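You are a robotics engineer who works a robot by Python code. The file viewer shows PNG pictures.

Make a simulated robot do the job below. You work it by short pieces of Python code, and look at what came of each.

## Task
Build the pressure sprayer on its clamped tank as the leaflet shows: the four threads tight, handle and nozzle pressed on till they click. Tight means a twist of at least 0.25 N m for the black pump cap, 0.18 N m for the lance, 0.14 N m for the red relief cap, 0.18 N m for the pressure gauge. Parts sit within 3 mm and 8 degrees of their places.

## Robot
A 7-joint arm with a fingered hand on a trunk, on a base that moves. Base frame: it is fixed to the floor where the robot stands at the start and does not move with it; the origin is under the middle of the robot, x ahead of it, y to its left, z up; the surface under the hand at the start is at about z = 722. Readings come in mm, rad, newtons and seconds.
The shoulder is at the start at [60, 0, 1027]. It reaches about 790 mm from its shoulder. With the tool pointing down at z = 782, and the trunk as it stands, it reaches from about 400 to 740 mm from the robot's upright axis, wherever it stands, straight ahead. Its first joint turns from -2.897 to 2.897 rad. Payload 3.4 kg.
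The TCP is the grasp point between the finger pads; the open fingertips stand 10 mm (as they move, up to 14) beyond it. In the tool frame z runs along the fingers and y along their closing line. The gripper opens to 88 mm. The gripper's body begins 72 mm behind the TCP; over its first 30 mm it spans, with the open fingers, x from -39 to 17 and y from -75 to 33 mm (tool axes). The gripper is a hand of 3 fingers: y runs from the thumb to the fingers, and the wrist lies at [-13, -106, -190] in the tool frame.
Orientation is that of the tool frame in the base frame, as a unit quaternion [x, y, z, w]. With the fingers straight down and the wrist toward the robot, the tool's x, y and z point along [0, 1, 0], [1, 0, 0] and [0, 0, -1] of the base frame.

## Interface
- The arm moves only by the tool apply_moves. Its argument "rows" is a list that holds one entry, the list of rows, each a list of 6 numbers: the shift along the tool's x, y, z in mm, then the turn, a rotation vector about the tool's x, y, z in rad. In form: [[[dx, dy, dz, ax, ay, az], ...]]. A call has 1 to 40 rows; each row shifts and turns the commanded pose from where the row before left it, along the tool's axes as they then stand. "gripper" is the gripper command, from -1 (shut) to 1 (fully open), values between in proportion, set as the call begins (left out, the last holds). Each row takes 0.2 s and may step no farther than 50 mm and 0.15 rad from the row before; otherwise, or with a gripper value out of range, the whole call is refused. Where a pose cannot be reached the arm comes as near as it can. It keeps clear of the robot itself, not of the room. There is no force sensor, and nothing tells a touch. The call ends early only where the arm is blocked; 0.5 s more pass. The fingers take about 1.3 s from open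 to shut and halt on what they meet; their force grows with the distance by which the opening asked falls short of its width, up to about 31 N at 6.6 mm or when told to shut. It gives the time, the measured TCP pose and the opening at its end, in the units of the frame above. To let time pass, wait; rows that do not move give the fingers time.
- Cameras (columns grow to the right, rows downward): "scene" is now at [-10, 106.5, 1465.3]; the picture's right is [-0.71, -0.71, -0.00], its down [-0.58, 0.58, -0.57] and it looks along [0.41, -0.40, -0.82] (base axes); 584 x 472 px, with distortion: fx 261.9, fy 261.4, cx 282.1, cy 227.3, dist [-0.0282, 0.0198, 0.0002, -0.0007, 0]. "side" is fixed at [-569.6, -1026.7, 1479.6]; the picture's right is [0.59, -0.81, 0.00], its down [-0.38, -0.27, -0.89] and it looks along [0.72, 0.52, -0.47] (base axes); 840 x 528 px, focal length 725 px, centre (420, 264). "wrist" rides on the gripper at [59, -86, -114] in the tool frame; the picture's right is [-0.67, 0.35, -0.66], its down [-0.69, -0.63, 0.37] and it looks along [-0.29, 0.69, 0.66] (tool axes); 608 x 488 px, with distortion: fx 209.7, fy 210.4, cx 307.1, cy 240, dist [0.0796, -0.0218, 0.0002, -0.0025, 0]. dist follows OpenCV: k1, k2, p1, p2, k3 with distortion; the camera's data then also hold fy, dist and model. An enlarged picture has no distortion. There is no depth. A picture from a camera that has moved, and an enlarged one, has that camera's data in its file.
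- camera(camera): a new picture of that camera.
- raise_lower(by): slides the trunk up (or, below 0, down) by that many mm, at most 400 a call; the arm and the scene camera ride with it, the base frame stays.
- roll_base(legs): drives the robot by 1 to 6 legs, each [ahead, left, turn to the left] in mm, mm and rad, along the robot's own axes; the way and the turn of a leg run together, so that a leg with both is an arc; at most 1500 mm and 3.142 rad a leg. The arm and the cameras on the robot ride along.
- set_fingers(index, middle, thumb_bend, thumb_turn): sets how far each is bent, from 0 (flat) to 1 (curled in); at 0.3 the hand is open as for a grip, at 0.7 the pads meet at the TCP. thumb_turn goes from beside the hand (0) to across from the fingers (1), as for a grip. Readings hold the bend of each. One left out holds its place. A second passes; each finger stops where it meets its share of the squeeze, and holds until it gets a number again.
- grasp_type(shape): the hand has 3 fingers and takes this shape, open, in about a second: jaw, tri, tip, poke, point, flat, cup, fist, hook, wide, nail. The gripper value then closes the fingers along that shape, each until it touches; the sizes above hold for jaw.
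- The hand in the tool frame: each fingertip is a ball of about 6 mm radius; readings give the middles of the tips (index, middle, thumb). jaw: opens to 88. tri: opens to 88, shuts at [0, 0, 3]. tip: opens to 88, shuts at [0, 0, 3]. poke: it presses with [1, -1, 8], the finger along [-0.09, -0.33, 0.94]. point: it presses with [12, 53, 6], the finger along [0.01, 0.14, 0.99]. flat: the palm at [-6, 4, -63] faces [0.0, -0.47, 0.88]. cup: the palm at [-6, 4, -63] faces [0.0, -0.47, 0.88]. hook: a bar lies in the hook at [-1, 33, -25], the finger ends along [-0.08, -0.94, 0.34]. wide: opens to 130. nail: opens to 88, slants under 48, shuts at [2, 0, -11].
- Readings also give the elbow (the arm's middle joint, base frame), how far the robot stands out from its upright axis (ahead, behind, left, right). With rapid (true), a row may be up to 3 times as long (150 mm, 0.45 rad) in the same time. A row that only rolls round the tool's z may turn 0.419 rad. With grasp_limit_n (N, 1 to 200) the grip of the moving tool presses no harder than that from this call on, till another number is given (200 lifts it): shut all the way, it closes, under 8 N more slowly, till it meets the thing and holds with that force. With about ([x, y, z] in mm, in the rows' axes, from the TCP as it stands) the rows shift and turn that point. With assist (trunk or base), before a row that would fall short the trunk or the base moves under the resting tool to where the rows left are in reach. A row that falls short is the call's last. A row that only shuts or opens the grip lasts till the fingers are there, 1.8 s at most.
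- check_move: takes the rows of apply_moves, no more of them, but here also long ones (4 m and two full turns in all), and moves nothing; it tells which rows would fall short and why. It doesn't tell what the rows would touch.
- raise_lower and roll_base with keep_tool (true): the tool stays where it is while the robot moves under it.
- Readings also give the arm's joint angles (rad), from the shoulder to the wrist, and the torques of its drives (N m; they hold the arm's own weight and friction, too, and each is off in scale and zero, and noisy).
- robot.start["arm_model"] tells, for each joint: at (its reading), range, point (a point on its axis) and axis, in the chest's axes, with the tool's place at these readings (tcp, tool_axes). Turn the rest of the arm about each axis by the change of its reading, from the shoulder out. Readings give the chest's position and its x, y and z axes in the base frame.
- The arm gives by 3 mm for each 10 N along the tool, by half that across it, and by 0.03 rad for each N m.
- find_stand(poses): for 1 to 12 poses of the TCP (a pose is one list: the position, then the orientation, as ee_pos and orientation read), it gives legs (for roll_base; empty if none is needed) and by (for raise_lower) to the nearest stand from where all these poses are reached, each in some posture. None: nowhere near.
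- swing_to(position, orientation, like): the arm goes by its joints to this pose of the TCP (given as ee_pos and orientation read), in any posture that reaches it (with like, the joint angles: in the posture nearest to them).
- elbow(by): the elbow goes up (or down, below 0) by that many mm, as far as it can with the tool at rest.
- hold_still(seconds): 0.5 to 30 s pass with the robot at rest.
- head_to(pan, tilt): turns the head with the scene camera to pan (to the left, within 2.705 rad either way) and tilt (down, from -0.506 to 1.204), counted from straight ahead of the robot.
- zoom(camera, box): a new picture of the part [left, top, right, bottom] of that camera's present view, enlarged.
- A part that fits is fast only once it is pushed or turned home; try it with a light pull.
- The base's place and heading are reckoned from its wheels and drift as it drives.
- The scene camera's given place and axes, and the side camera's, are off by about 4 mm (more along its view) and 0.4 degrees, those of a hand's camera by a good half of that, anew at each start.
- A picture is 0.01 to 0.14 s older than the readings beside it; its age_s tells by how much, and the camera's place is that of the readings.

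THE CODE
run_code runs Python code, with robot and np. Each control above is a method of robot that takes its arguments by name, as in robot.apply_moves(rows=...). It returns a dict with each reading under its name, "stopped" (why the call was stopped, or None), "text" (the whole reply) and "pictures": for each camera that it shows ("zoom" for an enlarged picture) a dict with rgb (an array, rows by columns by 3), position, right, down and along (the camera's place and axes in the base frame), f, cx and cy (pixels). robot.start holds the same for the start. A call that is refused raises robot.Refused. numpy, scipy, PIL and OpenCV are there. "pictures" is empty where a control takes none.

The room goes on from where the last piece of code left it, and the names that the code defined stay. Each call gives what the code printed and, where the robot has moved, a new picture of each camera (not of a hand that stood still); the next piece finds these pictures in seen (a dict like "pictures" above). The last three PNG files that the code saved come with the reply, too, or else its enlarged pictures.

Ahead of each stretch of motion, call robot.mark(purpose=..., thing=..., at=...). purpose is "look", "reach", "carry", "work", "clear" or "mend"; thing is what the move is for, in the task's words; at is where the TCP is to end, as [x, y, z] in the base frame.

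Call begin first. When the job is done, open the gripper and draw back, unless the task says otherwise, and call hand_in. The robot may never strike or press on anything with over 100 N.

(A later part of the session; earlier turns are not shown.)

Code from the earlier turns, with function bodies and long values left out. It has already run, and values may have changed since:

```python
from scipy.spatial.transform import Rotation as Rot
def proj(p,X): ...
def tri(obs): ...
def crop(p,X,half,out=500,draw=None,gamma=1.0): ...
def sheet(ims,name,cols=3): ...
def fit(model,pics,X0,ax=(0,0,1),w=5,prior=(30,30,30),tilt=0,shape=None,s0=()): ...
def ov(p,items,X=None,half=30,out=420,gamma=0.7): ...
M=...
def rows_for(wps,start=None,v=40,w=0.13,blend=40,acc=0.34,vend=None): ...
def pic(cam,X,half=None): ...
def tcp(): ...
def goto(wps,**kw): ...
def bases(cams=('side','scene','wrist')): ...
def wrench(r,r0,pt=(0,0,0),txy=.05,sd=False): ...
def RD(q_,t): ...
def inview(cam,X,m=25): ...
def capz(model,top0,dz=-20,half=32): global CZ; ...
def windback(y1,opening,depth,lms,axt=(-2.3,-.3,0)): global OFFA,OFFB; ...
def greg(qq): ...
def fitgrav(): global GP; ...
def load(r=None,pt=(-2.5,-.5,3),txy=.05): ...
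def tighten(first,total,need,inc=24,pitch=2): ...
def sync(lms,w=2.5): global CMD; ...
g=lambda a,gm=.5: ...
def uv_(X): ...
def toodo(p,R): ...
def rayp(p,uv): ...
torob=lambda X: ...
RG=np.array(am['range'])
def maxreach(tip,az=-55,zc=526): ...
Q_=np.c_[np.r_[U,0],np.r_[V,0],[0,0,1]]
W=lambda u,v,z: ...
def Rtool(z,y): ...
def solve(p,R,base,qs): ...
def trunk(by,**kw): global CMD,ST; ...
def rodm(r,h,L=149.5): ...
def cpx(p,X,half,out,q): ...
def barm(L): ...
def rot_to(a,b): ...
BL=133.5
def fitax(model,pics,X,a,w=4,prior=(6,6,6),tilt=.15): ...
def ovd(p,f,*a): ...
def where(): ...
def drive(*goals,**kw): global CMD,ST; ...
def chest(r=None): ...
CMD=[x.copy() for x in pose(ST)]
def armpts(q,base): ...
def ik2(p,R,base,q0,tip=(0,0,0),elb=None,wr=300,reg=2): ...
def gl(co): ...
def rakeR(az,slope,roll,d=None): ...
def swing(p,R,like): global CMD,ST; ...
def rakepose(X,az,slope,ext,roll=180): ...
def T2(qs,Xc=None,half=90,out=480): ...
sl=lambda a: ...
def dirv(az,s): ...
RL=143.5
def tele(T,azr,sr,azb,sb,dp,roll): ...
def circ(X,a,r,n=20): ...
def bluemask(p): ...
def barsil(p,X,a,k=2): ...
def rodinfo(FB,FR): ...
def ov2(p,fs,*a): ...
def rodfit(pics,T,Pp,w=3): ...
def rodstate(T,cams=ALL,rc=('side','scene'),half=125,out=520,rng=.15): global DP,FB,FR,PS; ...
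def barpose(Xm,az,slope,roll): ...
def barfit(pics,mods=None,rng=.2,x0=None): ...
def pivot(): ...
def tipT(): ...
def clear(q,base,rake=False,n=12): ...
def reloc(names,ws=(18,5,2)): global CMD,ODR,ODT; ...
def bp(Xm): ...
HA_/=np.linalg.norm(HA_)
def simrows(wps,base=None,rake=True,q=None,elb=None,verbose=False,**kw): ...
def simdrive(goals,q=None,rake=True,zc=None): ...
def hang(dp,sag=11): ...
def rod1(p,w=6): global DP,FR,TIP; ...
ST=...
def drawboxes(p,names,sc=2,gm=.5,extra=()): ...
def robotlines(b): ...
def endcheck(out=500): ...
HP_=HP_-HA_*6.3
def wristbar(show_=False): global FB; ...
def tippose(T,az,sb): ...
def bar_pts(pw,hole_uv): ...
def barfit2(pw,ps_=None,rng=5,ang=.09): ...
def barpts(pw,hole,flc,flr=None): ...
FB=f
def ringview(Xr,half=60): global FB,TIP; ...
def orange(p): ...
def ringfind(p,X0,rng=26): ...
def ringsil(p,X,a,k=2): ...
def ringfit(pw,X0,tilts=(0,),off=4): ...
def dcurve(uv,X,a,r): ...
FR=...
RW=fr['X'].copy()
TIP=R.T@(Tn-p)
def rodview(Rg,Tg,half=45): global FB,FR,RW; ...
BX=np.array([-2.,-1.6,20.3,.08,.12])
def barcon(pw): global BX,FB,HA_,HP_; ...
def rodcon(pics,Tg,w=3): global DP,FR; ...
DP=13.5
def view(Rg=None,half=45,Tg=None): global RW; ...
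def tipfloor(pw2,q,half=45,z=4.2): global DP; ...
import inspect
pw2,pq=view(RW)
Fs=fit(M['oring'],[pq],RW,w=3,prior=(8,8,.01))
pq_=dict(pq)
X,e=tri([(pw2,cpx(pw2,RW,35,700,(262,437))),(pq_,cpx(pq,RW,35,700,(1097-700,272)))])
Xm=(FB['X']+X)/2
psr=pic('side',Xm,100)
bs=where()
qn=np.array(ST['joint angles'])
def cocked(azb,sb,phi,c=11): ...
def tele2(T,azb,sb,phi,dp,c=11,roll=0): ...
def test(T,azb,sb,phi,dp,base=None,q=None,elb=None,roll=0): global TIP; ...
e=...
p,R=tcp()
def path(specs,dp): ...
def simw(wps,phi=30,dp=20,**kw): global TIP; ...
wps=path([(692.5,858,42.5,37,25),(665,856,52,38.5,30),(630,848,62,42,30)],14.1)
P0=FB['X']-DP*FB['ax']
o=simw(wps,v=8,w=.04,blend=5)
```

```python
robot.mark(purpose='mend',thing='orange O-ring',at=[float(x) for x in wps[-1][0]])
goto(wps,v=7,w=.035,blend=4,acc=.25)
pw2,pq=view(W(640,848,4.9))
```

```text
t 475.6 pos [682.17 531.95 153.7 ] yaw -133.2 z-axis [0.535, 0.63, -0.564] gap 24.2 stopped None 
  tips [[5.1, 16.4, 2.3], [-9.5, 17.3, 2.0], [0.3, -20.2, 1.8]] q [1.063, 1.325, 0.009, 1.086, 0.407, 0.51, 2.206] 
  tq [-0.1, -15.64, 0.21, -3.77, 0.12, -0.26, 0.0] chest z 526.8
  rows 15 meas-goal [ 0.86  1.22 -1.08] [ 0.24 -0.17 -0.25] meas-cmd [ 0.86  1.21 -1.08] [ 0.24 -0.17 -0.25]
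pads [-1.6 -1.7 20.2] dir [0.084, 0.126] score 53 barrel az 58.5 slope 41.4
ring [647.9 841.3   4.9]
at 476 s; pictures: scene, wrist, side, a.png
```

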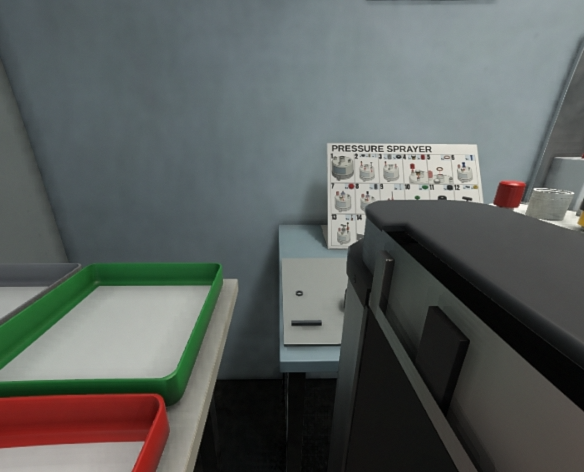

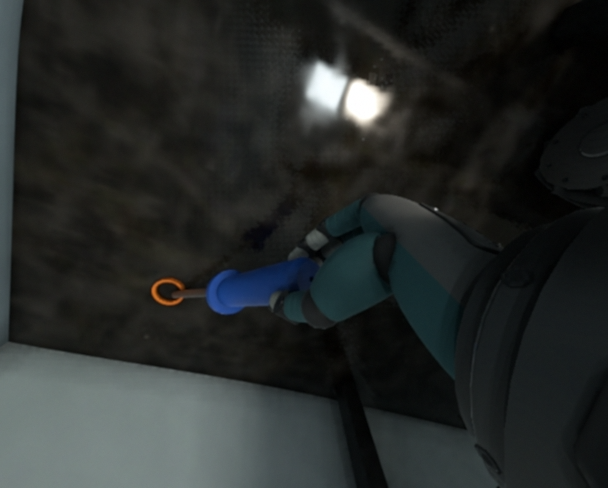

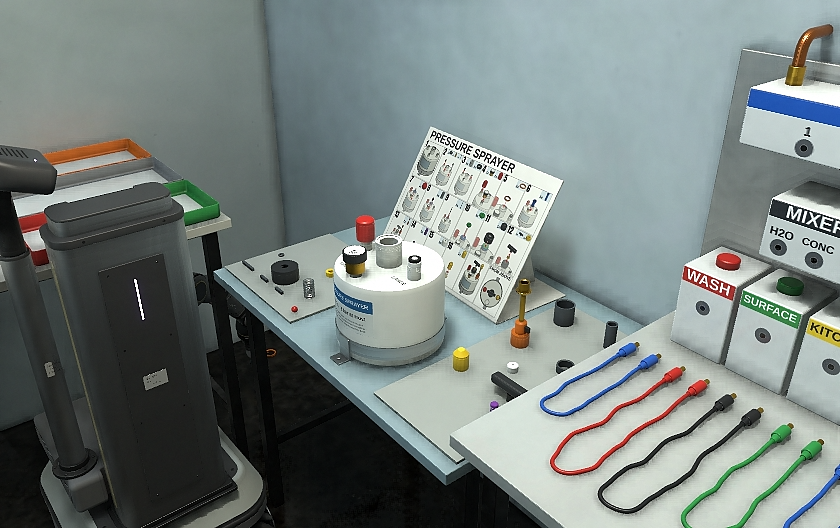

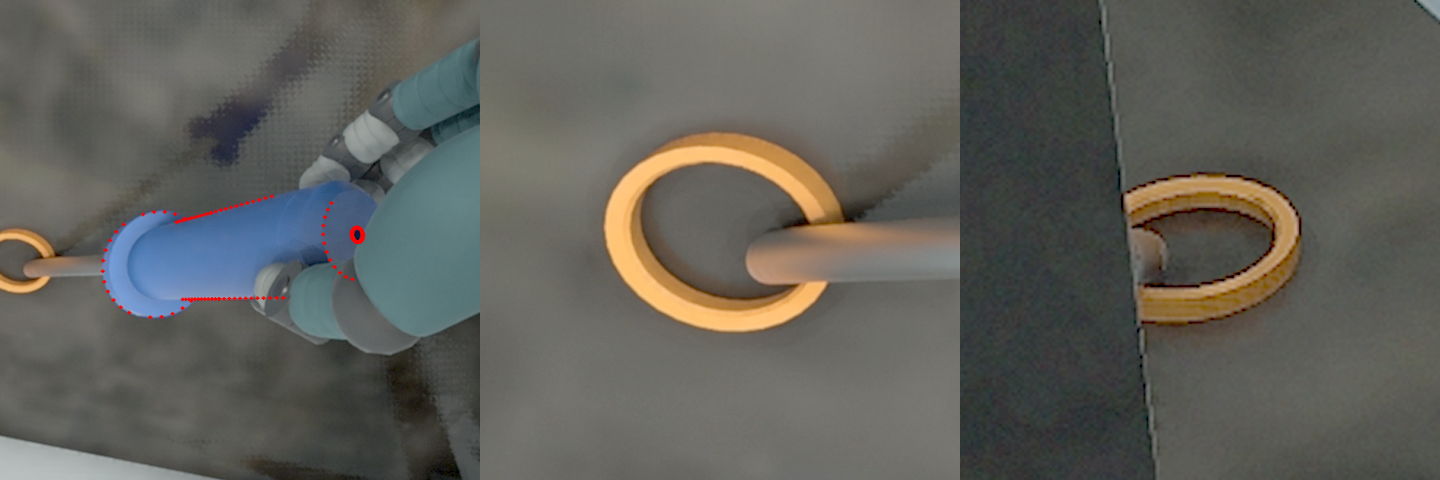

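```python
T,r=tipfloor(pw2,(288,256))
rodcon([pw2],T)
sheet([ov2(pw2,[FR],RW,45,600,.7)],'a.png')
```

```text
tip [639.4 842.7   4.2] from ring [-8.5  1.4 -0.7] depth 14.5 az 47.9 slope 35.8 cone 10.1
rod depth 17.8 az 48.0 slope 35.8 cone 9.9 tip [637.8 840.8   6.4]
at 476 s; pictures: a.png
```

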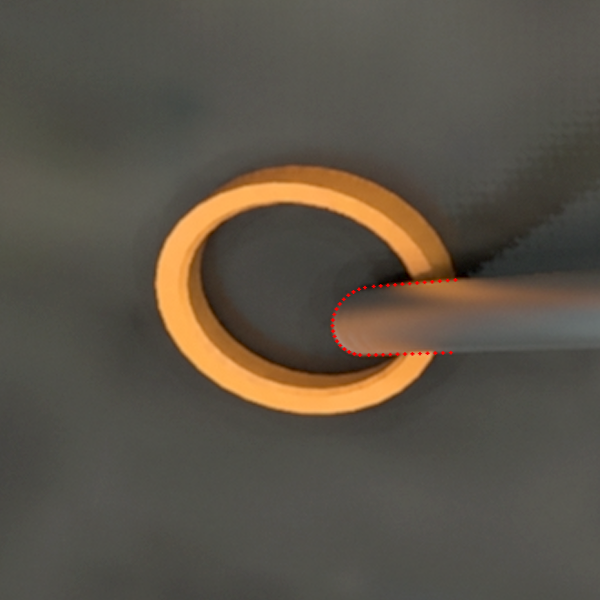

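```python
DP=14.5;qn=np.array(ST['joint angles'])
q=qn.copy()
for tu,tv in[(460,790),(420,780),(380,770),(340,760),(300,750),(260,740)]:
    out=[]
    for azb in(80,95,110,125,140,155,170):
        for sb in(35,45,55,65):
            q0_=np.array([1.15,1.2,.3,1.5,-.3,.6,2.2-np.radians(azb-60)])
            q_,e,er,cl=test(W(tu,tv,4),azb,sb,30,14.5,q=q0_,elb=560)
            P_,_=armpts(q_,bs);t=(302-P_[1][0])/(P_[2][0]-P_[1][0]);over=P_[2][2]>260
            if e<1 and er<.5 and cl[0]>12 and P_[3][0]>302:out.append((azb,sb,cl[0]))
    print((tu,tv),out)
```

```text
(460, 790) [(80, 65, 76), (110, 65, 48), (125, 65, 65)]
(420, 780) [(80, 65, 38), (95, 65, 70), (125, 55, 24), (125, 65, 41), (140, 65, 69)]
(380, 770) [(95, 65, 30), (110, 65, 59), (140, 55, 39), (140, 65, 38), (155, 65, 77)]
(340, 760) [(110, 65, 20), (125, 65, 47), (140, 45, 14), (155, 55, 56), (155, 65, 38), (170, 65, 87)]
(300, 750) [(140, 65, 32), (155, 55, 34), (170, 55, 77), (170, 65, 40)]
(260, 740) [(155, 45, 29), (170, 55, 63), (170, 65, 25)]
at 476 s; pictures: none, as the robot has not moved
```

```python
print(RG.round(2),ST['stands out'])
specs=[(600,838,68,45,32),(540,825,82,50,32),(470,805,100,55,32),(400,785,120,55,32),(330,760,142,52,32),(270,730,160,47,32),(225,690,172,43,32)]
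wps=path(specs,14.5)
for elb in(None,450,600):
    o=simw(wps,v=16,w=.08,blend=20,elb=elb)
    for x in o[::4]+[o[-1]]:
        P_,_=armpts(x[2],bs);print('  ',x[0],x[1],x[2].round(2),'elbow',P_[1].round(),'wrist',P_[2].round())
p,R=tcp();print(robot.check_move(rows=[rows_for([(a+CMD[0]-p,b) for a,b in wps],start=CMD,v=16,w=.08,blend=20)[:40]])['text'])
```

```text
[[-2.86  2.86]
 [-1.47  2.06]
 [-2.57  2.57]
 [ 0.03  2.57]
 [-2.86  2.86]
 [-2.01  2.01]
 [-3.    3.  ]] [408.0, 277.0, 271.0, 535.0]
rows 28 min clear (32, 'elbow', 'leg1') max err 0.0 q end [ 1.14  1.49  0.23  0.75 -0.12  1.2   0.62]
   (48, 'elbow', 'leg1') 0.0 [1.07 1.31 0.01 1.1  0.4  0.53 2.18] elbow [270. 490. 561.] wrist [474. 603. 353.]
   (39, 'elbow', 'leg1') 0.0 [1.1  1.25 0.01 1.12 0.29 0.71 2.  ] elbow [272. 481. 577.] wrist [486. 593. 379.]
   (41, 'elbow', 'leg1') 0.0 [1.09 1.2  0.   1.13 0.18 0.83 1.81] elbow [268. 483. 589.] wrist [488. 598. 400.]
   (39, 'elbow', 'leg1') 0.0 [1.1  1.18 0.03 1.15 0.09 0.87 1.57] elbow [267. 480. 595.] wrist [486. 600. 406.]
   (33, 'elbow', 'leg1') 0.0 [1.13 1.2  0.09 1.12 0.01 0.91 1.3 ] elbow [272. 476. 588.] wrist [488. 602. 402.]
   (32, 'elbow', 'leg1') 0.0 [ 1.15  1.29  0.15  1.   -0.05  1.    1.03] elbow [277. 474. 566.] wrist [496. 611. 390.]
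   (37, 'elbow', 'leg1') 0.0 [ 1.15  1.43  0.21  0.81 -0.09  1.14  0.75] elbow [278. 479. 530.] wrist [502. 626. 369.]
   (39, 'elbow', 'leg1') 0.0 [ 1.14  1.49  0.23  0.75 -0.12  1.2   0.62] elbow [276. 482. 515.] wrist [500. 632. 356.]
rows 28 min clear (-60, 'elbow', 'leg1') max err 0.1 q end [ 1.47  1.86  1.44  0.75 -1.46  1.49  0.92]
   (-60, 'elbow', 'leg1') 0.1 [ 1.62  1.64  1.07  1.1  -1.31  0.78  2.98] elbow [301. 383. 491.] wrist [474. 603. 353.]
   (-60, 'elbow', 'leg1') 0.0 [ 1.73  1.86  1.47  1.12 -1.65  1.19  2.7 ] elbow [293. 358. 451.] wrist [486. 593. 379.]
   (-60, 'elbow', 'leg1') 0.0 [ 1.73  1.87  1.56  1.13 -1.71  1.38  2.43] elbow [293. 359. 451.] wrist [488. 598. 400.]
   (-60, 'elbow', 'leg1') 0.0 [ 1.73  1.87  1.58  1.15 -1.74  1.46  2.14] elbow [293. 358. 450.] wrist [486. 600. 406.]
   (-60, 'elbow', 'leg1') 0.0 [ 1.71  1.87  1.58  1.12 -1.72  1.48  1.82] elbow [293. 363. 450.] wrist [488. 602. 402.]
   (-60, 'elbow', 'leg1') 0.0 [ 1.64  1.87  1.57  1.   -1.66  1.48  1.46] elbow [292. 382. 450.] wrist [496. 611. 390.]
   (-30, 'elbow', 'leg1') 0.0 [ 1.51  1.87  1.52  0.81 -1.55  1.49  1.09] elbow [288. 413. 449.] wrist [502. 626. 369.]
   (-19, 'elbow', 'leg1') 0.0 [ 1.47  1.86  1.44  0.75 -1.46  1.49  0.92] elbow [285. 424. 449.] wrist [500. 632. 356.]
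rows 28 min clear (38, 'elbow', 'leg1') max err 0.2 q end [1.04 1.48 0.   0.75 0.13 1.2  0.54]
   (48, 'elbow', 'leg1') 0.0 [1.07 1.31 0.01 1.1  0.4  0.53 2.18] elbow [270. 490. 561.] wrist [474. 603. 353.]
   (41, 'elbow', 'leg1') 0.0 [1.1  1.25 0.   1.12 0.31 0.71 1.99] elbow [271. 483. 577.] wrist [486. 593. 379.]
   (42, 'elbow', 'leg1') 0.0 [ 1.09  1.2  -0.    1.13  0.19  0.83  1.81] elbow [268. 483. 589.] wrist [488. 598. 400.]
   (40, 'elbow', 'leg1') 0.0 [1.1  1.18 0.02 1.15 0.1  0.87 1.56] elbow [267. 482. 595.] wrist [486. 600. 406.]
   (39, 'elbow', 'leg1') 0.0 [1.11 1.2  0.04 1.12 0.07 0.91 1.27] elbow [269. 480. 589.] wrist [488. 602. 402.]
   (44, 'elbow', 'leg1') 0.0 [1.09 1.29 0.02 1.   0.11 1.   0.96] elbow [271. 486. 567.] wrist [496. 611. 390.]
   (52, 'elbow', 'leg1') 0.1 [1.06 1.42 0.01 0.81 0.13 1.14 0.67] elbow [270. 494. 532.] wrist [502. 626. 369.]
   (55, 'elbow', 'leg1') 0.2 [1.04 1.48 0.   0.75 0.13 1.2  0.54] elbow [269. 497. 518.] wrist [500. 632. 356.]
every row is in reach
fingertips at the last pose, as now bent (base frame): [[581.0, 478.0, 143.0], [577.0, 464.0, 144.0], [561.0, 482.0, 173.0]]
at 476 s; pictures: scene, wrist, side
```

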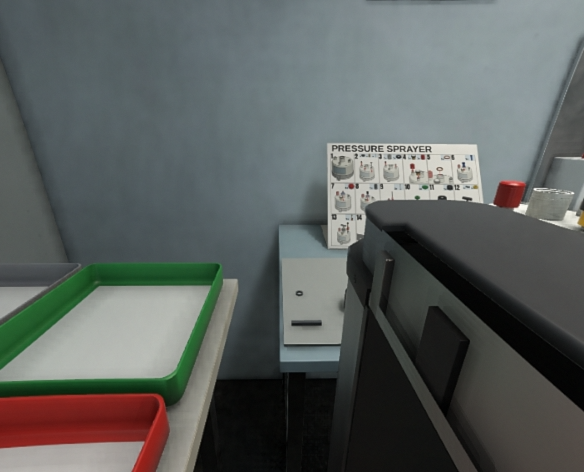

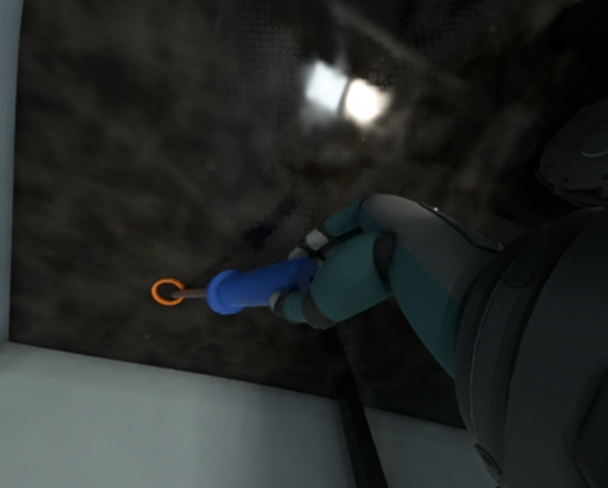

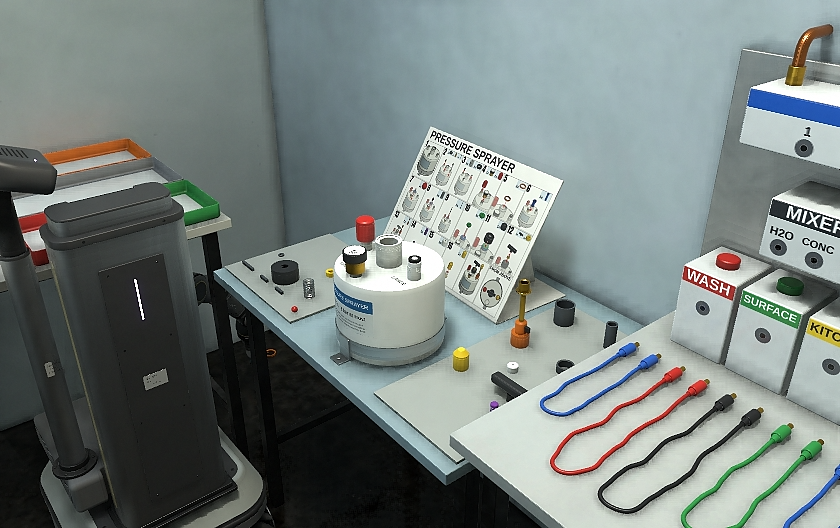

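```python
specs=[(595,843,68,44,32),(535,841,79,48,32),(470,834,93,52,32),(400,818,115,53,32),(330,793,140,51,32),(268,758,160,46,32),(218,716,174,42,32)]
wps=path(specs,14.5)
o=simw(wps,v=16,w=.08,blend=20)
for x in o[::3]+[o[-1]]:
    P_,_=armpts(x[2],bs);print('  ',x[0],x[1],x[2].round(2),'elbow',P_[1].round(),'wrist',P_[2].round(),round(np.linalg.norm(P_[2]-P_[0])))
```

```text
rows 28 min clear (40, 'elbow', 'leg1') max err 1.1 q end [ 1.02  1.75  0.23  0.24 -0.1   1.44  0.61]
   (47, 'elbow', 'leg1') 0.0 [1.07 1.31 0.01 1.1  0.4  0.52 2.18] elbow [270. 490. 561.] wrist [473. 603. 352.] 523
   (40, 'elbow', 'leg1') 0.0 [1.1  1.24 0.04 1.18 0.33 0.62 2.03] elbow [271. 482. 579.] wrist [472. 596. 369.] 514
   (45, 'elbow', 'leg1') 0.0 [1.08 1.18 0.03 1.23 0.24 0.71 1.91] elbow [265. 486. 594.] wrist [467. 603. 387.] 507
   (45, 'elbow', 'leg1') 0.0 [1.08 1.16 0.04 1.22 0.16 0.78 1.76] elbow [263. 486. 599.] wrist [467. 610. 396.] 508
   (42, 'elbow', 'leg1') 0.0 [1.09 1.19 0.07 1.17 0.09 0.84 1.57] elbow [266. 484. 593.] wrist [474. 613. 398.] 515
   (41, 'elbow', 'leg1') 0.0 [1.11 1.24 0.11 1.08 0.03 0.91 1.37] elbow [270. 483. 580.] wrist [483. 620. 396.] 526
   (42, 'elbow', 'leg1') 0.0 [ 1.11  1.32  0.15  0.94 -0.02  1.01  1.17] elbow [273. 484. 558.] wrist [493. 629. 390.] 541
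   (46, 'elbow', 'leg1') 0.0 [ 1.1   1.45  0.19  0.74 -0.05  1.14  0.96] elbow [273. 488. 526.] wrist [502. 641. 378.] 557
   (55, 'elbow', 'leg1') 0.0 [ 1.07  1.61  0.22  0.47 -0.08  1.3   0.75] elbow [265. 496. 483.] wrist [505. 656. 363.] 571
   (56, 'barrel', 'floor') 1.1 [ 1.02  1.75  0.23  0.24 -0.1   1.44  0.61] elbow [251. 502. 447.] wrist [499. 666. 351.] 575
   (56, 'barrel', 'floor') 1.1 [ 1.02  1.75  0.23  0.24 -0.1   1.44  0.61] elbow [251. 502. 447.] wrist [499. 666. 351.] 575
at 476 s; pictures: none, as the robot has not moved
```

```python
wps=path([(595,841,68,44,32),(535,836,80,48,32),(470,825,95,52,32)],14.5)
o=simw(wps,v=16,w=.08,blend=20)
robot.mark(purpose='mend',thing='orange O-ring',at=[float(x) for x in wps[-1][0]])
goto(wps,v=16,w=.08,blend=20,acc=.25)
print(Q_.T@np.array(ST['elbow']),clear(np.array(ST['joint angles']),where(),True))
pw2,pq=view(W(485,825,4.9))
```

```text
rows 10 min clear (38, 'elbow', 'leg1') max err 0.0 q end [1.09 1.16 0.03 1.23 0.18 0.76 1.79]
t 478.5 pos [617.87 521.81 185.6 ] yaw -99.8 z-axis [0.039, 0.711, -0.702] gap 23.3 stopped None 
  tips [[4.1, 16.7, 2.8], [-8.5, 16.9, 2.7], [-0.2, -18.9, 2.2]] q [1.077, 1.169, 0.021, 1.213, 0.195, 0.771, 1.787] 
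  tq [0.05, -14.27, 0.26, -4.05, 0.12, 0.02, 0.03] chest z 526.8
  rows 11 meas-goal [ 1.36  2.68 -0.43] [ 0.08 -0.04  0.08] meas-cmd [ 1.35  2.68 -0.43] [ 0.08 -0.04  0.08]
[281.57 456.63 597.9 ] (44, 'elbow', 'leg1')
pads [-1.2 -1.9 21.4] dir [0.138, 0.127] score 39 barrel az 90.1 slope 51.9
ring [499.1 826.6   4.9]
at 478 s; pictures: scene, wrist, side, a.png
```

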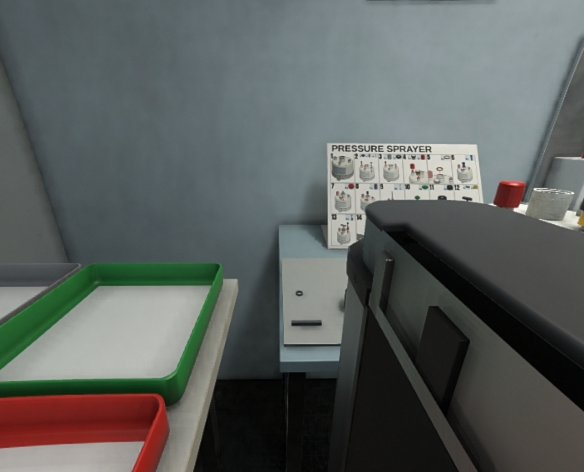

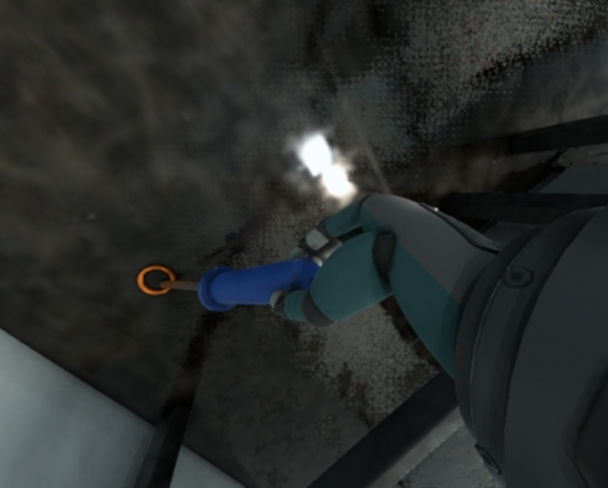

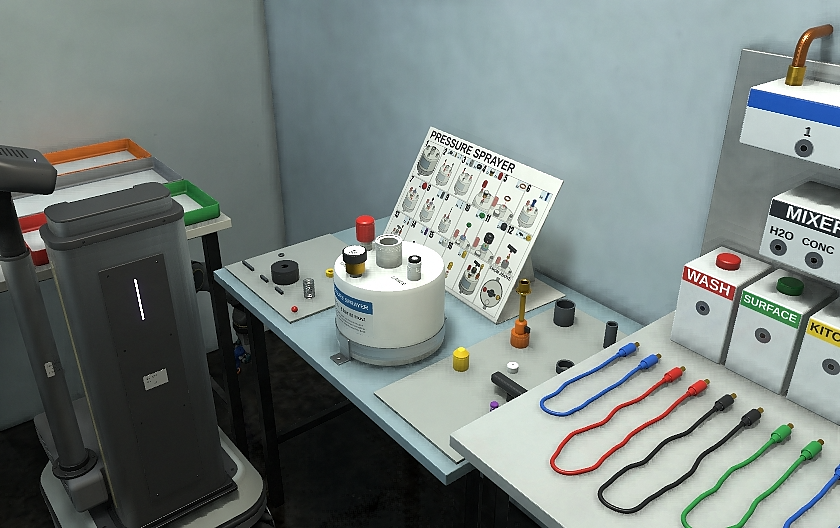

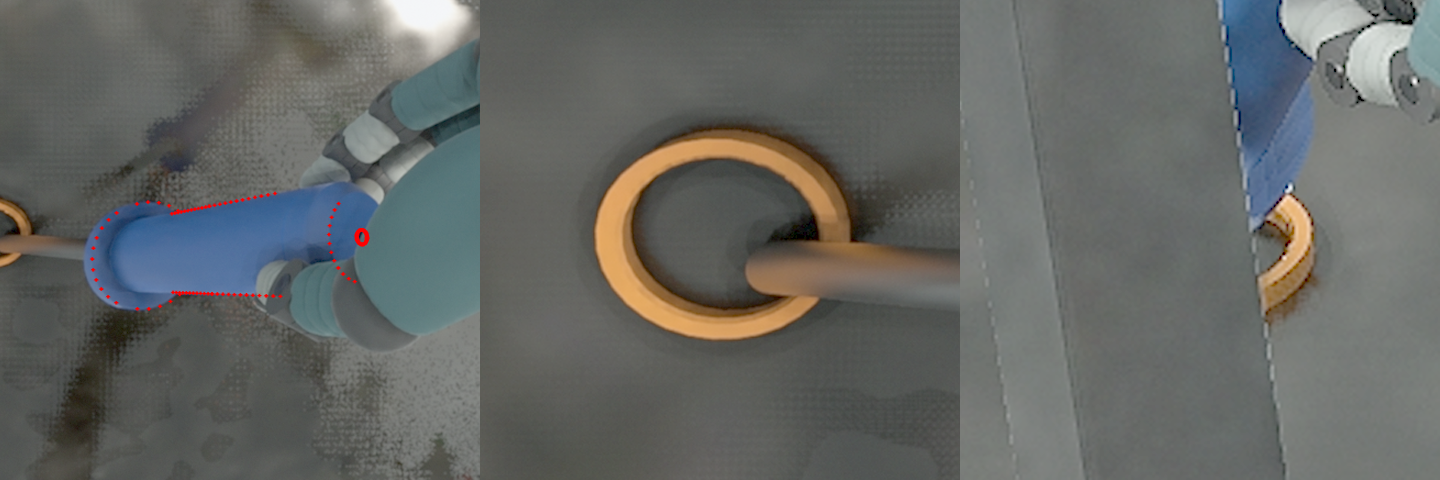

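```python
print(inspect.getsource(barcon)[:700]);print(M['bar2'],BX)
bases();p,R=tcp();Xc=p+R@np.array([6,8,45]);pw=pic('wrist',Xc,85)
for k in range(2):
    BX=BX+[0,0,0,.02,0];barcon(pw)
ps=pic('side',p,70)
sheet([ov2(pw,[FB],Xc,75,800,.5),ov2(ps,[FB],p,60,800,.5)],'a.png')
print(ST['fingertips'],ST.get('fingers'),[k for k in ST])
```

```text
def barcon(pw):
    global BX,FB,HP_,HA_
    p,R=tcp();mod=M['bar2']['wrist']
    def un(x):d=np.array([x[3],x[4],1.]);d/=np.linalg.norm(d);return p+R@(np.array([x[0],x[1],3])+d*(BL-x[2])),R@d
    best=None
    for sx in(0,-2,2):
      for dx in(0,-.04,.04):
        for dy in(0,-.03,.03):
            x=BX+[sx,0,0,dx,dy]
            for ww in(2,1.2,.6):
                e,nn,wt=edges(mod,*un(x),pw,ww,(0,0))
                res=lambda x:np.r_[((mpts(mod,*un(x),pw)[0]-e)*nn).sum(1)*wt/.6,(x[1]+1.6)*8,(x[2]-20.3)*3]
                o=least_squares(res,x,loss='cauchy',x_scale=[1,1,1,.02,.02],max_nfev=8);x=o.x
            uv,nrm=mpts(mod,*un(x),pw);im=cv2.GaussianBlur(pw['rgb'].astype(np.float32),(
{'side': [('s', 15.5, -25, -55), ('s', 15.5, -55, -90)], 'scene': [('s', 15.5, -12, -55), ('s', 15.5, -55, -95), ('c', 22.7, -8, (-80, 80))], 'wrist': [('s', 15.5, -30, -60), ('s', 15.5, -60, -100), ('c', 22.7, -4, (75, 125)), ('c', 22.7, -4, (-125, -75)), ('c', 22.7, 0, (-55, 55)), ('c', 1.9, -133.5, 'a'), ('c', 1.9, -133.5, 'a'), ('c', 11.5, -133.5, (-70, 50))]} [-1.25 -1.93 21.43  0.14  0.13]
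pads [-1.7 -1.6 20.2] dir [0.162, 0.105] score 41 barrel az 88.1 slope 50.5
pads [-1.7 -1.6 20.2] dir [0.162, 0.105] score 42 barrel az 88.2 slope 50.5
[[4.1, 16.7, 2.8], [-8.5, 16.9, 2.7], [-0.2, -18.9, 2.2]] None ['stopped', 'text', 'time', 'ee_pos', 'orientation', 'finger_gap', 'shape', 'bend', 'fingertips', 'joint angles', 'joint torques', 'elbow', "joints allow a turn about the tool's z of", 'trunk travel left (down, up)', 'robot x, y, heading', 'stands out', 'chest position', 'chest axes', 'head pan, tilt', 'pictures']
at 478 s; pictures: a.png
```

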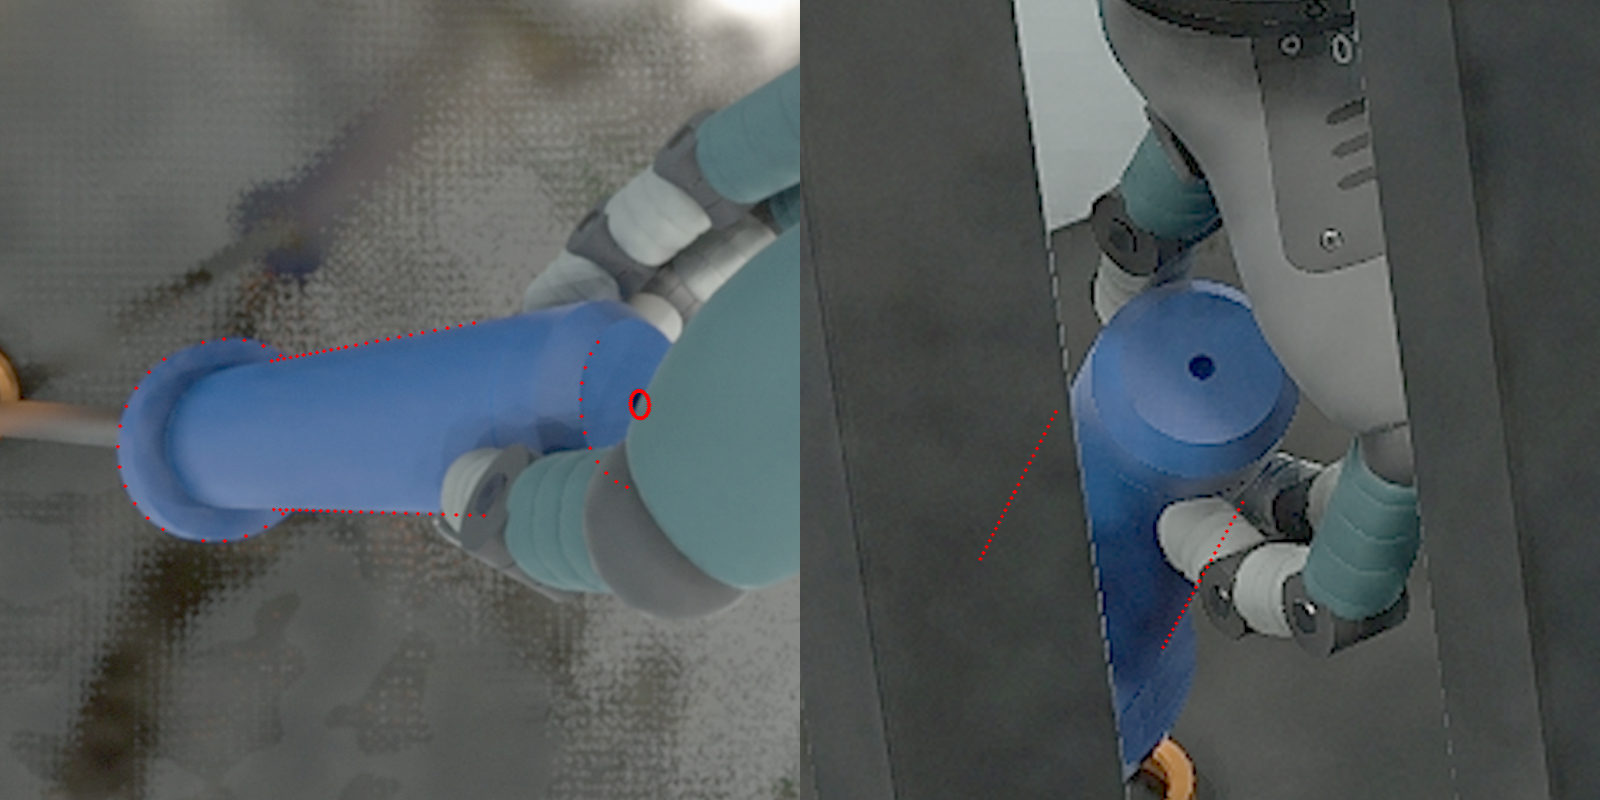

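```python
T,r=tipfloor(pw2,(287,266))
def phi_of(r):
    a=FB['ax'];az=np.degrees(np.arctan2(*(Q_.T@a)[1::-1]));rt=dirv(az-90,0);up=np.cross(rt,a);return np.degrees(np.arctan2(r@up,r@rt))
print('phi',phi_of(r))
E=FB['X']-BL*FB['ax'];c=crop(ps,p,60,800);print(proj(c,E),'vs 401,367')
print(ST['text'])
```

```text
tip [490.1 824.7   4.2] from ring [-9.  -1.9 -0.7] depth 13.75 az 74.0 slope 46.3 cone 10.4
phi 18.93686289260221
[[403.51 353.85]] vs 401,367
time: 478.5
ee_pos: [630.3, 479.5, 185.6]
orientation: [0.919, -0.078, 0.001, -0.386]
finger_gap: 23.3
shape: jaw
bend: [0.61, 0.6, 0.58, 1.0]
fingertips: [[4.1, 16.7, 2.8], [-8.5, 16.9, 2.7], [-0.2, -18.9, 2.2]]
joint angles: [1.077, 1.169, 0.021, 1.213, 0.195, 0.771, 1.787]
joint torques: [0.05, -14.27, 0.26, -4.05, 0.12, 0.02, 0.03]
elbow: [389.5, 368.9, 597.9]
joints allow a turn about the tool's z of: [0.698, -3.316]
trunk travel left (down, up): [-1.0, 589.0]
robot x, y, heading: [125.1, 258.5, 1.276]
stands out: [383.0, 277.0, 271.0, 511.0]
chest position: [123.2, 257.2, 526.8]
chest axes: [[0.2897, 0.9571, 0.0004], [-0.9571, 0.2897, 0.0004], [0.0003, -0.0005, 1.0]]
head pan, tilt: [-1.6, 0.351]
at 478 s; pictures: none, as the robot has not moved
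```

```python
wps=path([(420,808,108,52,8),(340,780,136,51,8)],13.9)
o=simw(wps,phi=8,dp=14,v=20,w=.11,blend=20)
for x in o[::3]+[o[-1]]:
    P_,_=armpts(x[2],bs);print('  ',x[0],x[1],x[2].round(2),'elbow',P_[1].round(),'wrist',P_[2].round(),round(np.linalg.norm(P_[2]-P_[0])))
assert min(x[0][0] for x in o)>25 and max(x[1] for x in o)<1
robot.mark(purpose='mend',thing='orange O-ring',at=[float(x) for x in wps[-1][0]])
goto(wps,v=20,w=.11,blend=20,acc=.3)
print(Q_.T@np.array(ST['elbow']),clear(np.array(ST['joint angles']),where(),True))
BX=BX+[0,0,0,.06,0]
pw2,pq=view(W(365,785,4.9))
```

```text
rows 10 min clear (39, 'elbow', 'leg1') max err 0.0 q end [ 1.11  1.26  0.11  1.02 -0.02  1.02  1.18]
   (42, 'elbow', 'leg1') 0.0 [1.09 1.16 0.03 1.22 0.19 0.78 1.76] elbow [265. 484. 599.] wrist [472. 601. 396.] 507
   (39, 'elbow', 'leg1') 0.0 [1.1  1.17 0.06 1.18 0.11 0.89 1.56] elbow [267. 481. 596.] wrist [478. 604. 401.] 513
   (39, 'elbow', 'leg1') 0.0 [1.11 1.22 0.09 1.09 0.03 0.97 1.33] elbow [270. 481. 584.] wrist [486. 614. 400.] 525
   (41, 'elbow', 'leg1') 0.0 [ 1.11  1.26  0.11  1.02 -0.02  1.02  1.18] elbow [271. 483. 574.] wrist [490. 622. 399.] 532
   (41, 'elbow', 'leg1') 0.0 [ 1.11  1.26  0.11  1.02 -0.02  1.02  1.18] elbow [271. 483. 574.] wrist [490. 622. 399.] 532
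t 481.0 pos [588.78 518.04 189.8 ] yaw -58.9 z-axis [-0.494, 0.518, -0.699] gap 24.1 stopped None 
  tips [[3.7, 16.2, 2.9], [-10.2, 17.3, 2.3], [-0.2, -18.9, 2.2]] q [1.114, 1.269, 0.124, 1.005, -0.033, 1.03, 1.19] 
  tq [0.12, -15.28, 0.86, -3.76, 0.16, 0.07, -0.01] chest z 526.6
  rows 10 meas-goal [1.23 1.88 0.05] [ 0.13 -0.11 -0.18] meas-cmd [1.22 1.88 0.05] [ 0.13 -0.11 -0.19]
[289.5 448.6 570.7] (40, 'elbow', 'leg1')
pads [ 1.5 -1.6 20.6] dir [0.245, 0.149] score 29 barrel az 128.0 slope 53.0
ring [393.3 801.6   4.9]
at 481 s; pictures: scene, wrist, side, a.png
```

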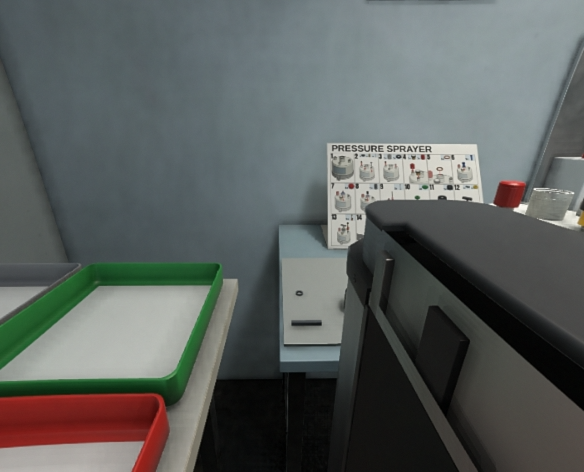

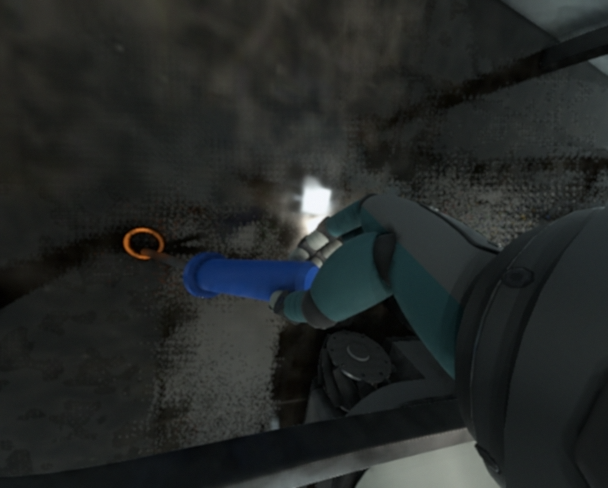

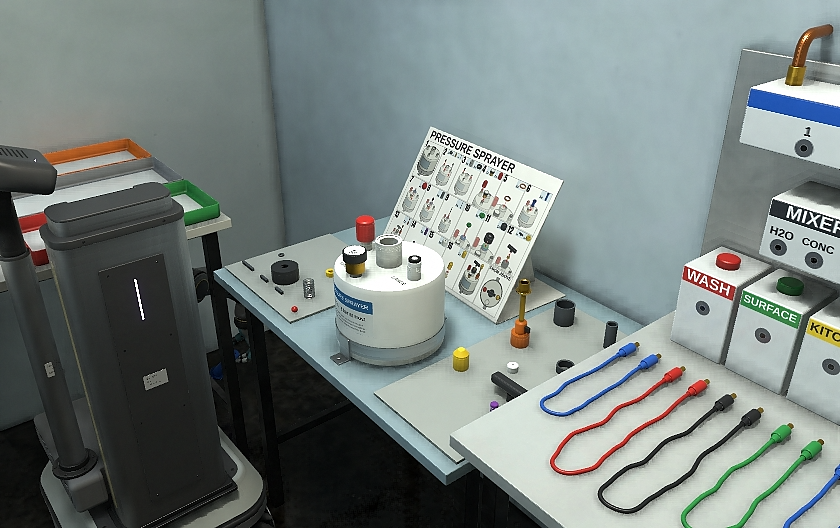

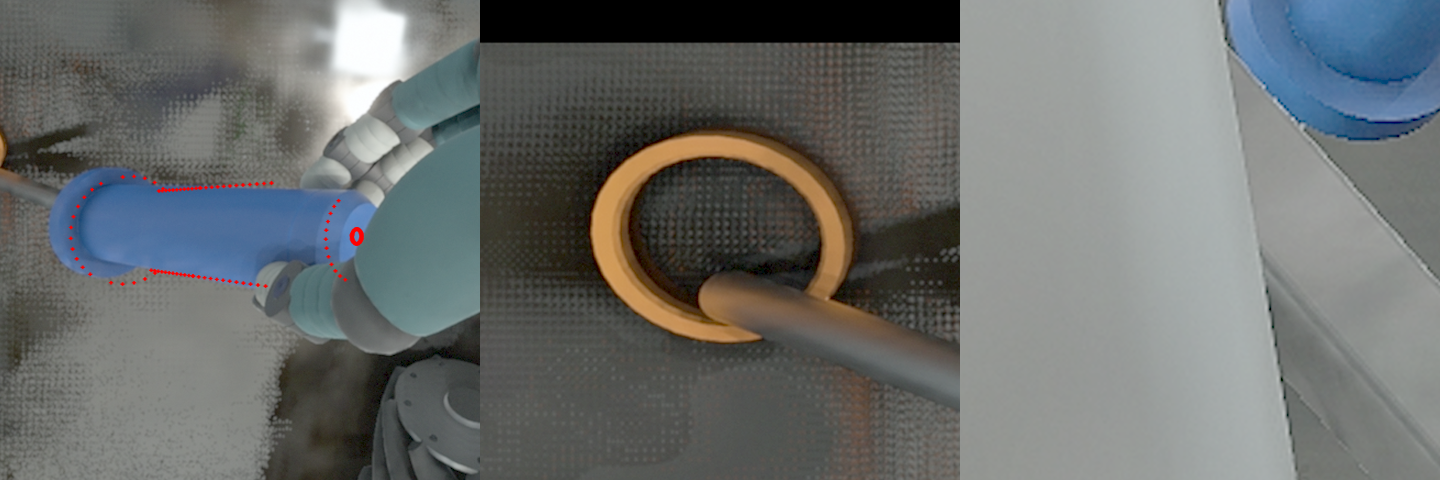

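```python
bases();p,R=tcp();Xc=p+R@np.array([18,8,45]);pw=pic('wrist',Xc,85)
BX=np.array([-1.7,-1.6,20.2,.33,.13]);barcon(pw);barcon(pw)
ps=pic('side',p+R@[15,5,40],90)
T,r=tipfloor(pw2,(243,297));print('phi',phi_of(r))
sheet([ov2(pw,[FB],Xc,80,800,.5),ov2(ps,[FB],p+R@[15,5,40],90,800,.5)],'a.png')
```

```text
pads [-2.  -1.6 17.7] dir [0.361, 0.12] score 39 barrel az 118.9 slope 50.3
pads [-2.1 -1.7 17.6] dir [0.362, 0.121] score 39 barrel az 118.8 slope 50.3
tip [381.8 801.4   4.2] from ring [-11.5  -0.3  -0.7] depth 15.5 az 101.6 slope 48.6 cone 11.4
phi 2.3098496315871886
at 481 s; pictures: a.png
```

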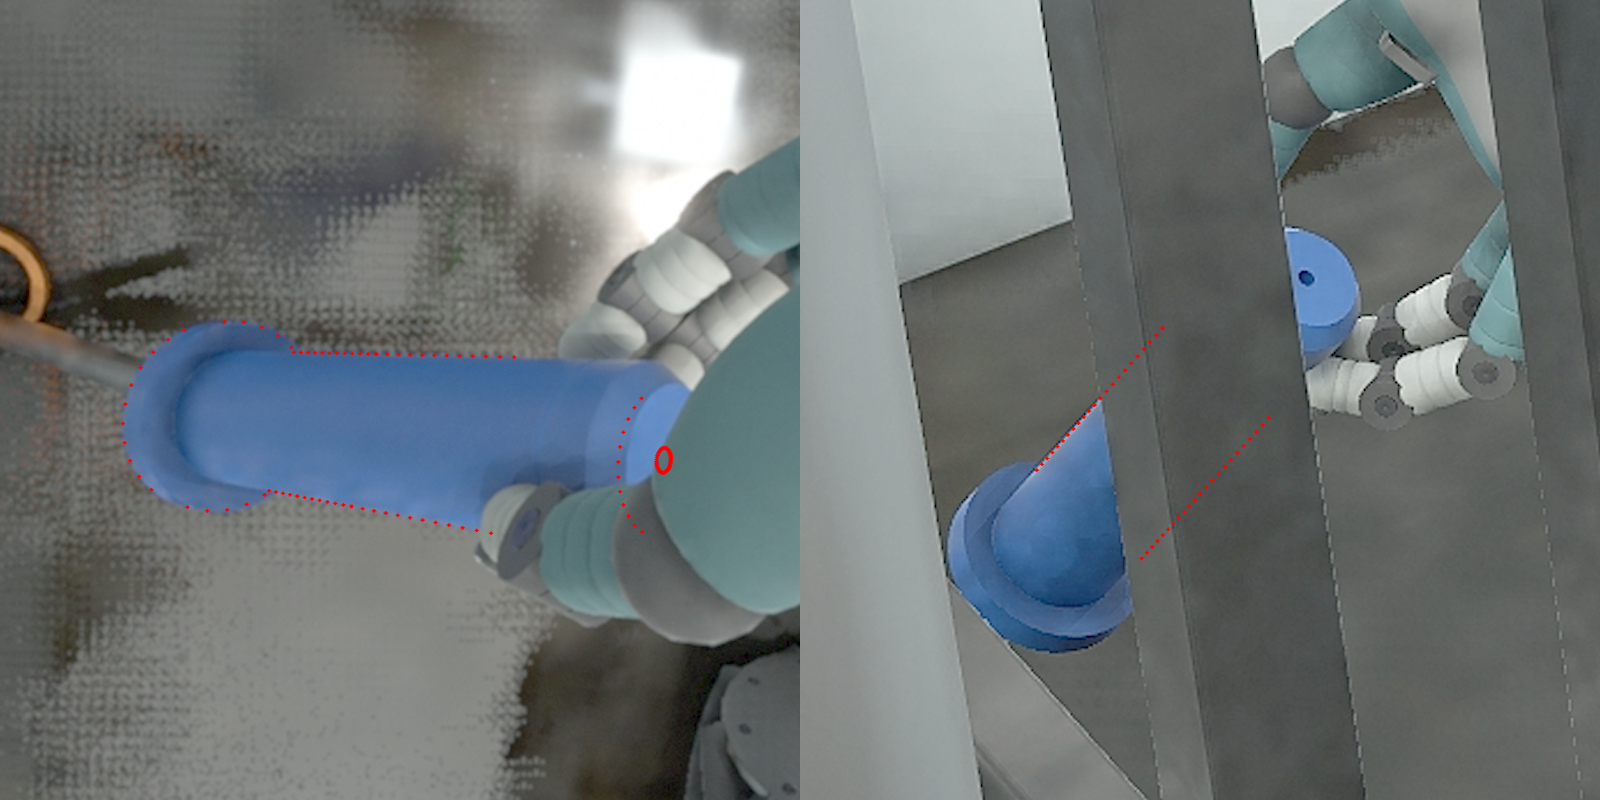

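```python
for specs in([(350,785,127,49,-20),(320,764,136,47,-30),(285,725,150,45,-30),(255,675,166,43,-30),(240,640,176,42,-30)],):
    wps=path(specs,15)
    o=simw(wps,phi=-30,dp=15,v=14,w=.07,blend=20)
    for x in o[::2]+[o[-1]]:
        P_,R_=armpts(x[2],bs);print('  ',x[0],x[1],x[2].round(2),'tcp',P_[3].round(),'wrist',P_[2].round(),round(np.linalg.norm(P_[2]-P_[0])),'tip',(P_[3]+R_@TIP).round())
```

```text
rows 16 min clear (40, 'elbow', 'leg1') max err 0.0 q end [ 1.07  1.52  0.16  0.63 -0.23  1.39  0.45]
   (40, 'elbow', 'leg1') 0.0 [ 1.12  1.27  0.12  1.   -0.03  1.06  1.19] tcp [433. 649. 190.] wrist [492. 623. 398.] 535 tip [376. 789.  -2.]
   (41, 'elbow', 'leg1') 0.0 [ 1.12  1.35  0.13  0.87 -0.03  1.22  1.17] tcp [424. 645. 192.] wrist [503. 627. 394.] 547 tip [345. 777.   2.]
   (40, 'elbow', 'leg1') 0.0 [ 1.12  1.38  0.15  0.83 -0.06  1.26  1.04] tcp [419. 637. 190.] wrist [506. 627. 390.] 551 tip [318. 760.   4.]
   (41, 'elbow', 'leg1') 0.0 [ 1.12  1.41  0.15  0.78 -0.09  1.29  0.92] tcp [417. 629. 187.] wrist [508. 629. 385.] 554 tip [297. 739.   4.]
   (43, 'elbow', 'leg1') 0.0 [ 1.11  1.44  0.16  0.73 -0.13  1.33  0.8 ] tcp [416. 622. 184.] wrist [509. 632. 381.] 558 tip [279. 717.   4.]
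   (46, 'elbow', 'leg1') 0.0 [ 1.1   1.48  0.16  0.67 -0.16  1.37  0.67] tcp [415. 616. 181.] wrist [509. 638. 376.] 562 tip [264. 692.   4.]
   (50, 'elbow', 'leg1') 0.0 [ 1.08  1.51  0.16  0.63 -0.2   1.39  0.56] tcp [413. 610. 179.] wrist [507. 644. 372.] 565 tip [251. 666.   4.]
   (53, 'elbow', 'leg1') 0.0 [ 1.07  1.52  0.16  0.63 -0.23  1.39  0.47] tcp [411. 606. 177.] wrist [502. 650. 369.] 565 tip [241. 643.   4.]
   (54, 'elbow', 'leg1') 0.0 [ 1.07  1.52  0.16  0.63 -0.23  1.39  0.45] tcp [411. 605. 176.] wrist [501. 652. 369.] 564 tip [239. 638.   4.]
at 481 s; pictures: none, as the robot has not moved
```

```python
wps=path([(352,786,125,49,-15),(318,762,134,47,-28),(288,728,145,45,-28)],15)
o=simw(wps,phi=-28,dp=15,v=12,w=.06,blend=20)
assert min(x[0][0] for x in o)>25 and max(x[1] for x in o)<1
robot.mark(purpose='mend',thing='orange O-ring',at=[float(x) for x in wps[-1][0]])
goto(wps,v=12,w=.06,blend=20,acc=.3)
print(Q_.T@np.array(ST['elbow']),clear(np.array(ST['joint angles']),where(),True))
def view2(Rg,yaws):
    global BX,RW
    bases();p,R=tcp();Xc=p+R@np.array([50*BX[3],8,45]);pw=pic('wrist',Xc,90);B0=BX.copy();res=[]
    import io,contextlib
    for dy in yaws:
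        BX=B0+[0,0,0,dy,0];f=io.StringIO()
        with contextlib.redirect_stdout(f):barcon(pw)
        res.append((float(f.getvalue().split('score')[1].split()[0]),BX.copy()))
    BX=max(res,key=lambda x:x[0])[1];barcon(pw)
    pw2=pic('wrist',Rg,70);c=ringfind(pw2,Rg,40)
    if c is not None:
        pw2=pic('wrist',c,60);RW=fit(M['oring'],[pw2],c,w=2,prior=(4,4,.01))['X']
    print('ring',(Q_.T@RW).round(1));sheet([ov2(pw,[FB],Xc,90,480,.5),ov(pw2,[],RW,45,480,.5)],'a.png');return pw2
pw2=view2(W(312,745,4.9),(0,.08,.16))
```

```text
rows 10 min clear (33, 'elbow', 'leg1') max err 0.0 q end [ 1.15  1.36  0.16  0.9  -0.1   1.23  0.89]
t 483.8 pos [556.46 490.76 184.5 ] yaw -49.9 z-axis [-0.73, 0.35, -0.587] gap 23.1 stopped None 
  tips [[5.2, 15.8, 3.0], [-9.2, 17.8, 3.1], [-0.6, -19.1, 3.8]] q [1.147, 1.363, 0.15, 0.888, -0.084, 1.237, 0.89] 
  tq [0.11, -14.66, 0.94, -4.15, 0.12, 0.34, -0.03] chest z 526.6
  rows 11 meas-goal [2.38 2.65 0.27] [ 0.19 -0.19 -0.33] meas-cmd [2.38 2.64 0.27] [ 0.19 -0.19 -0.33]
[295.24 447.65 546.8 ] (34, 'elbow', 'leg1')
pads [-1.6 -2.6 15.8] dir [0.32, 0.152] score 39 barrel az 147.5 slope 46.7
ring [296.3 734.3   4.9]
at 484 s; pictures: scene, wrist, side, a.png
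```

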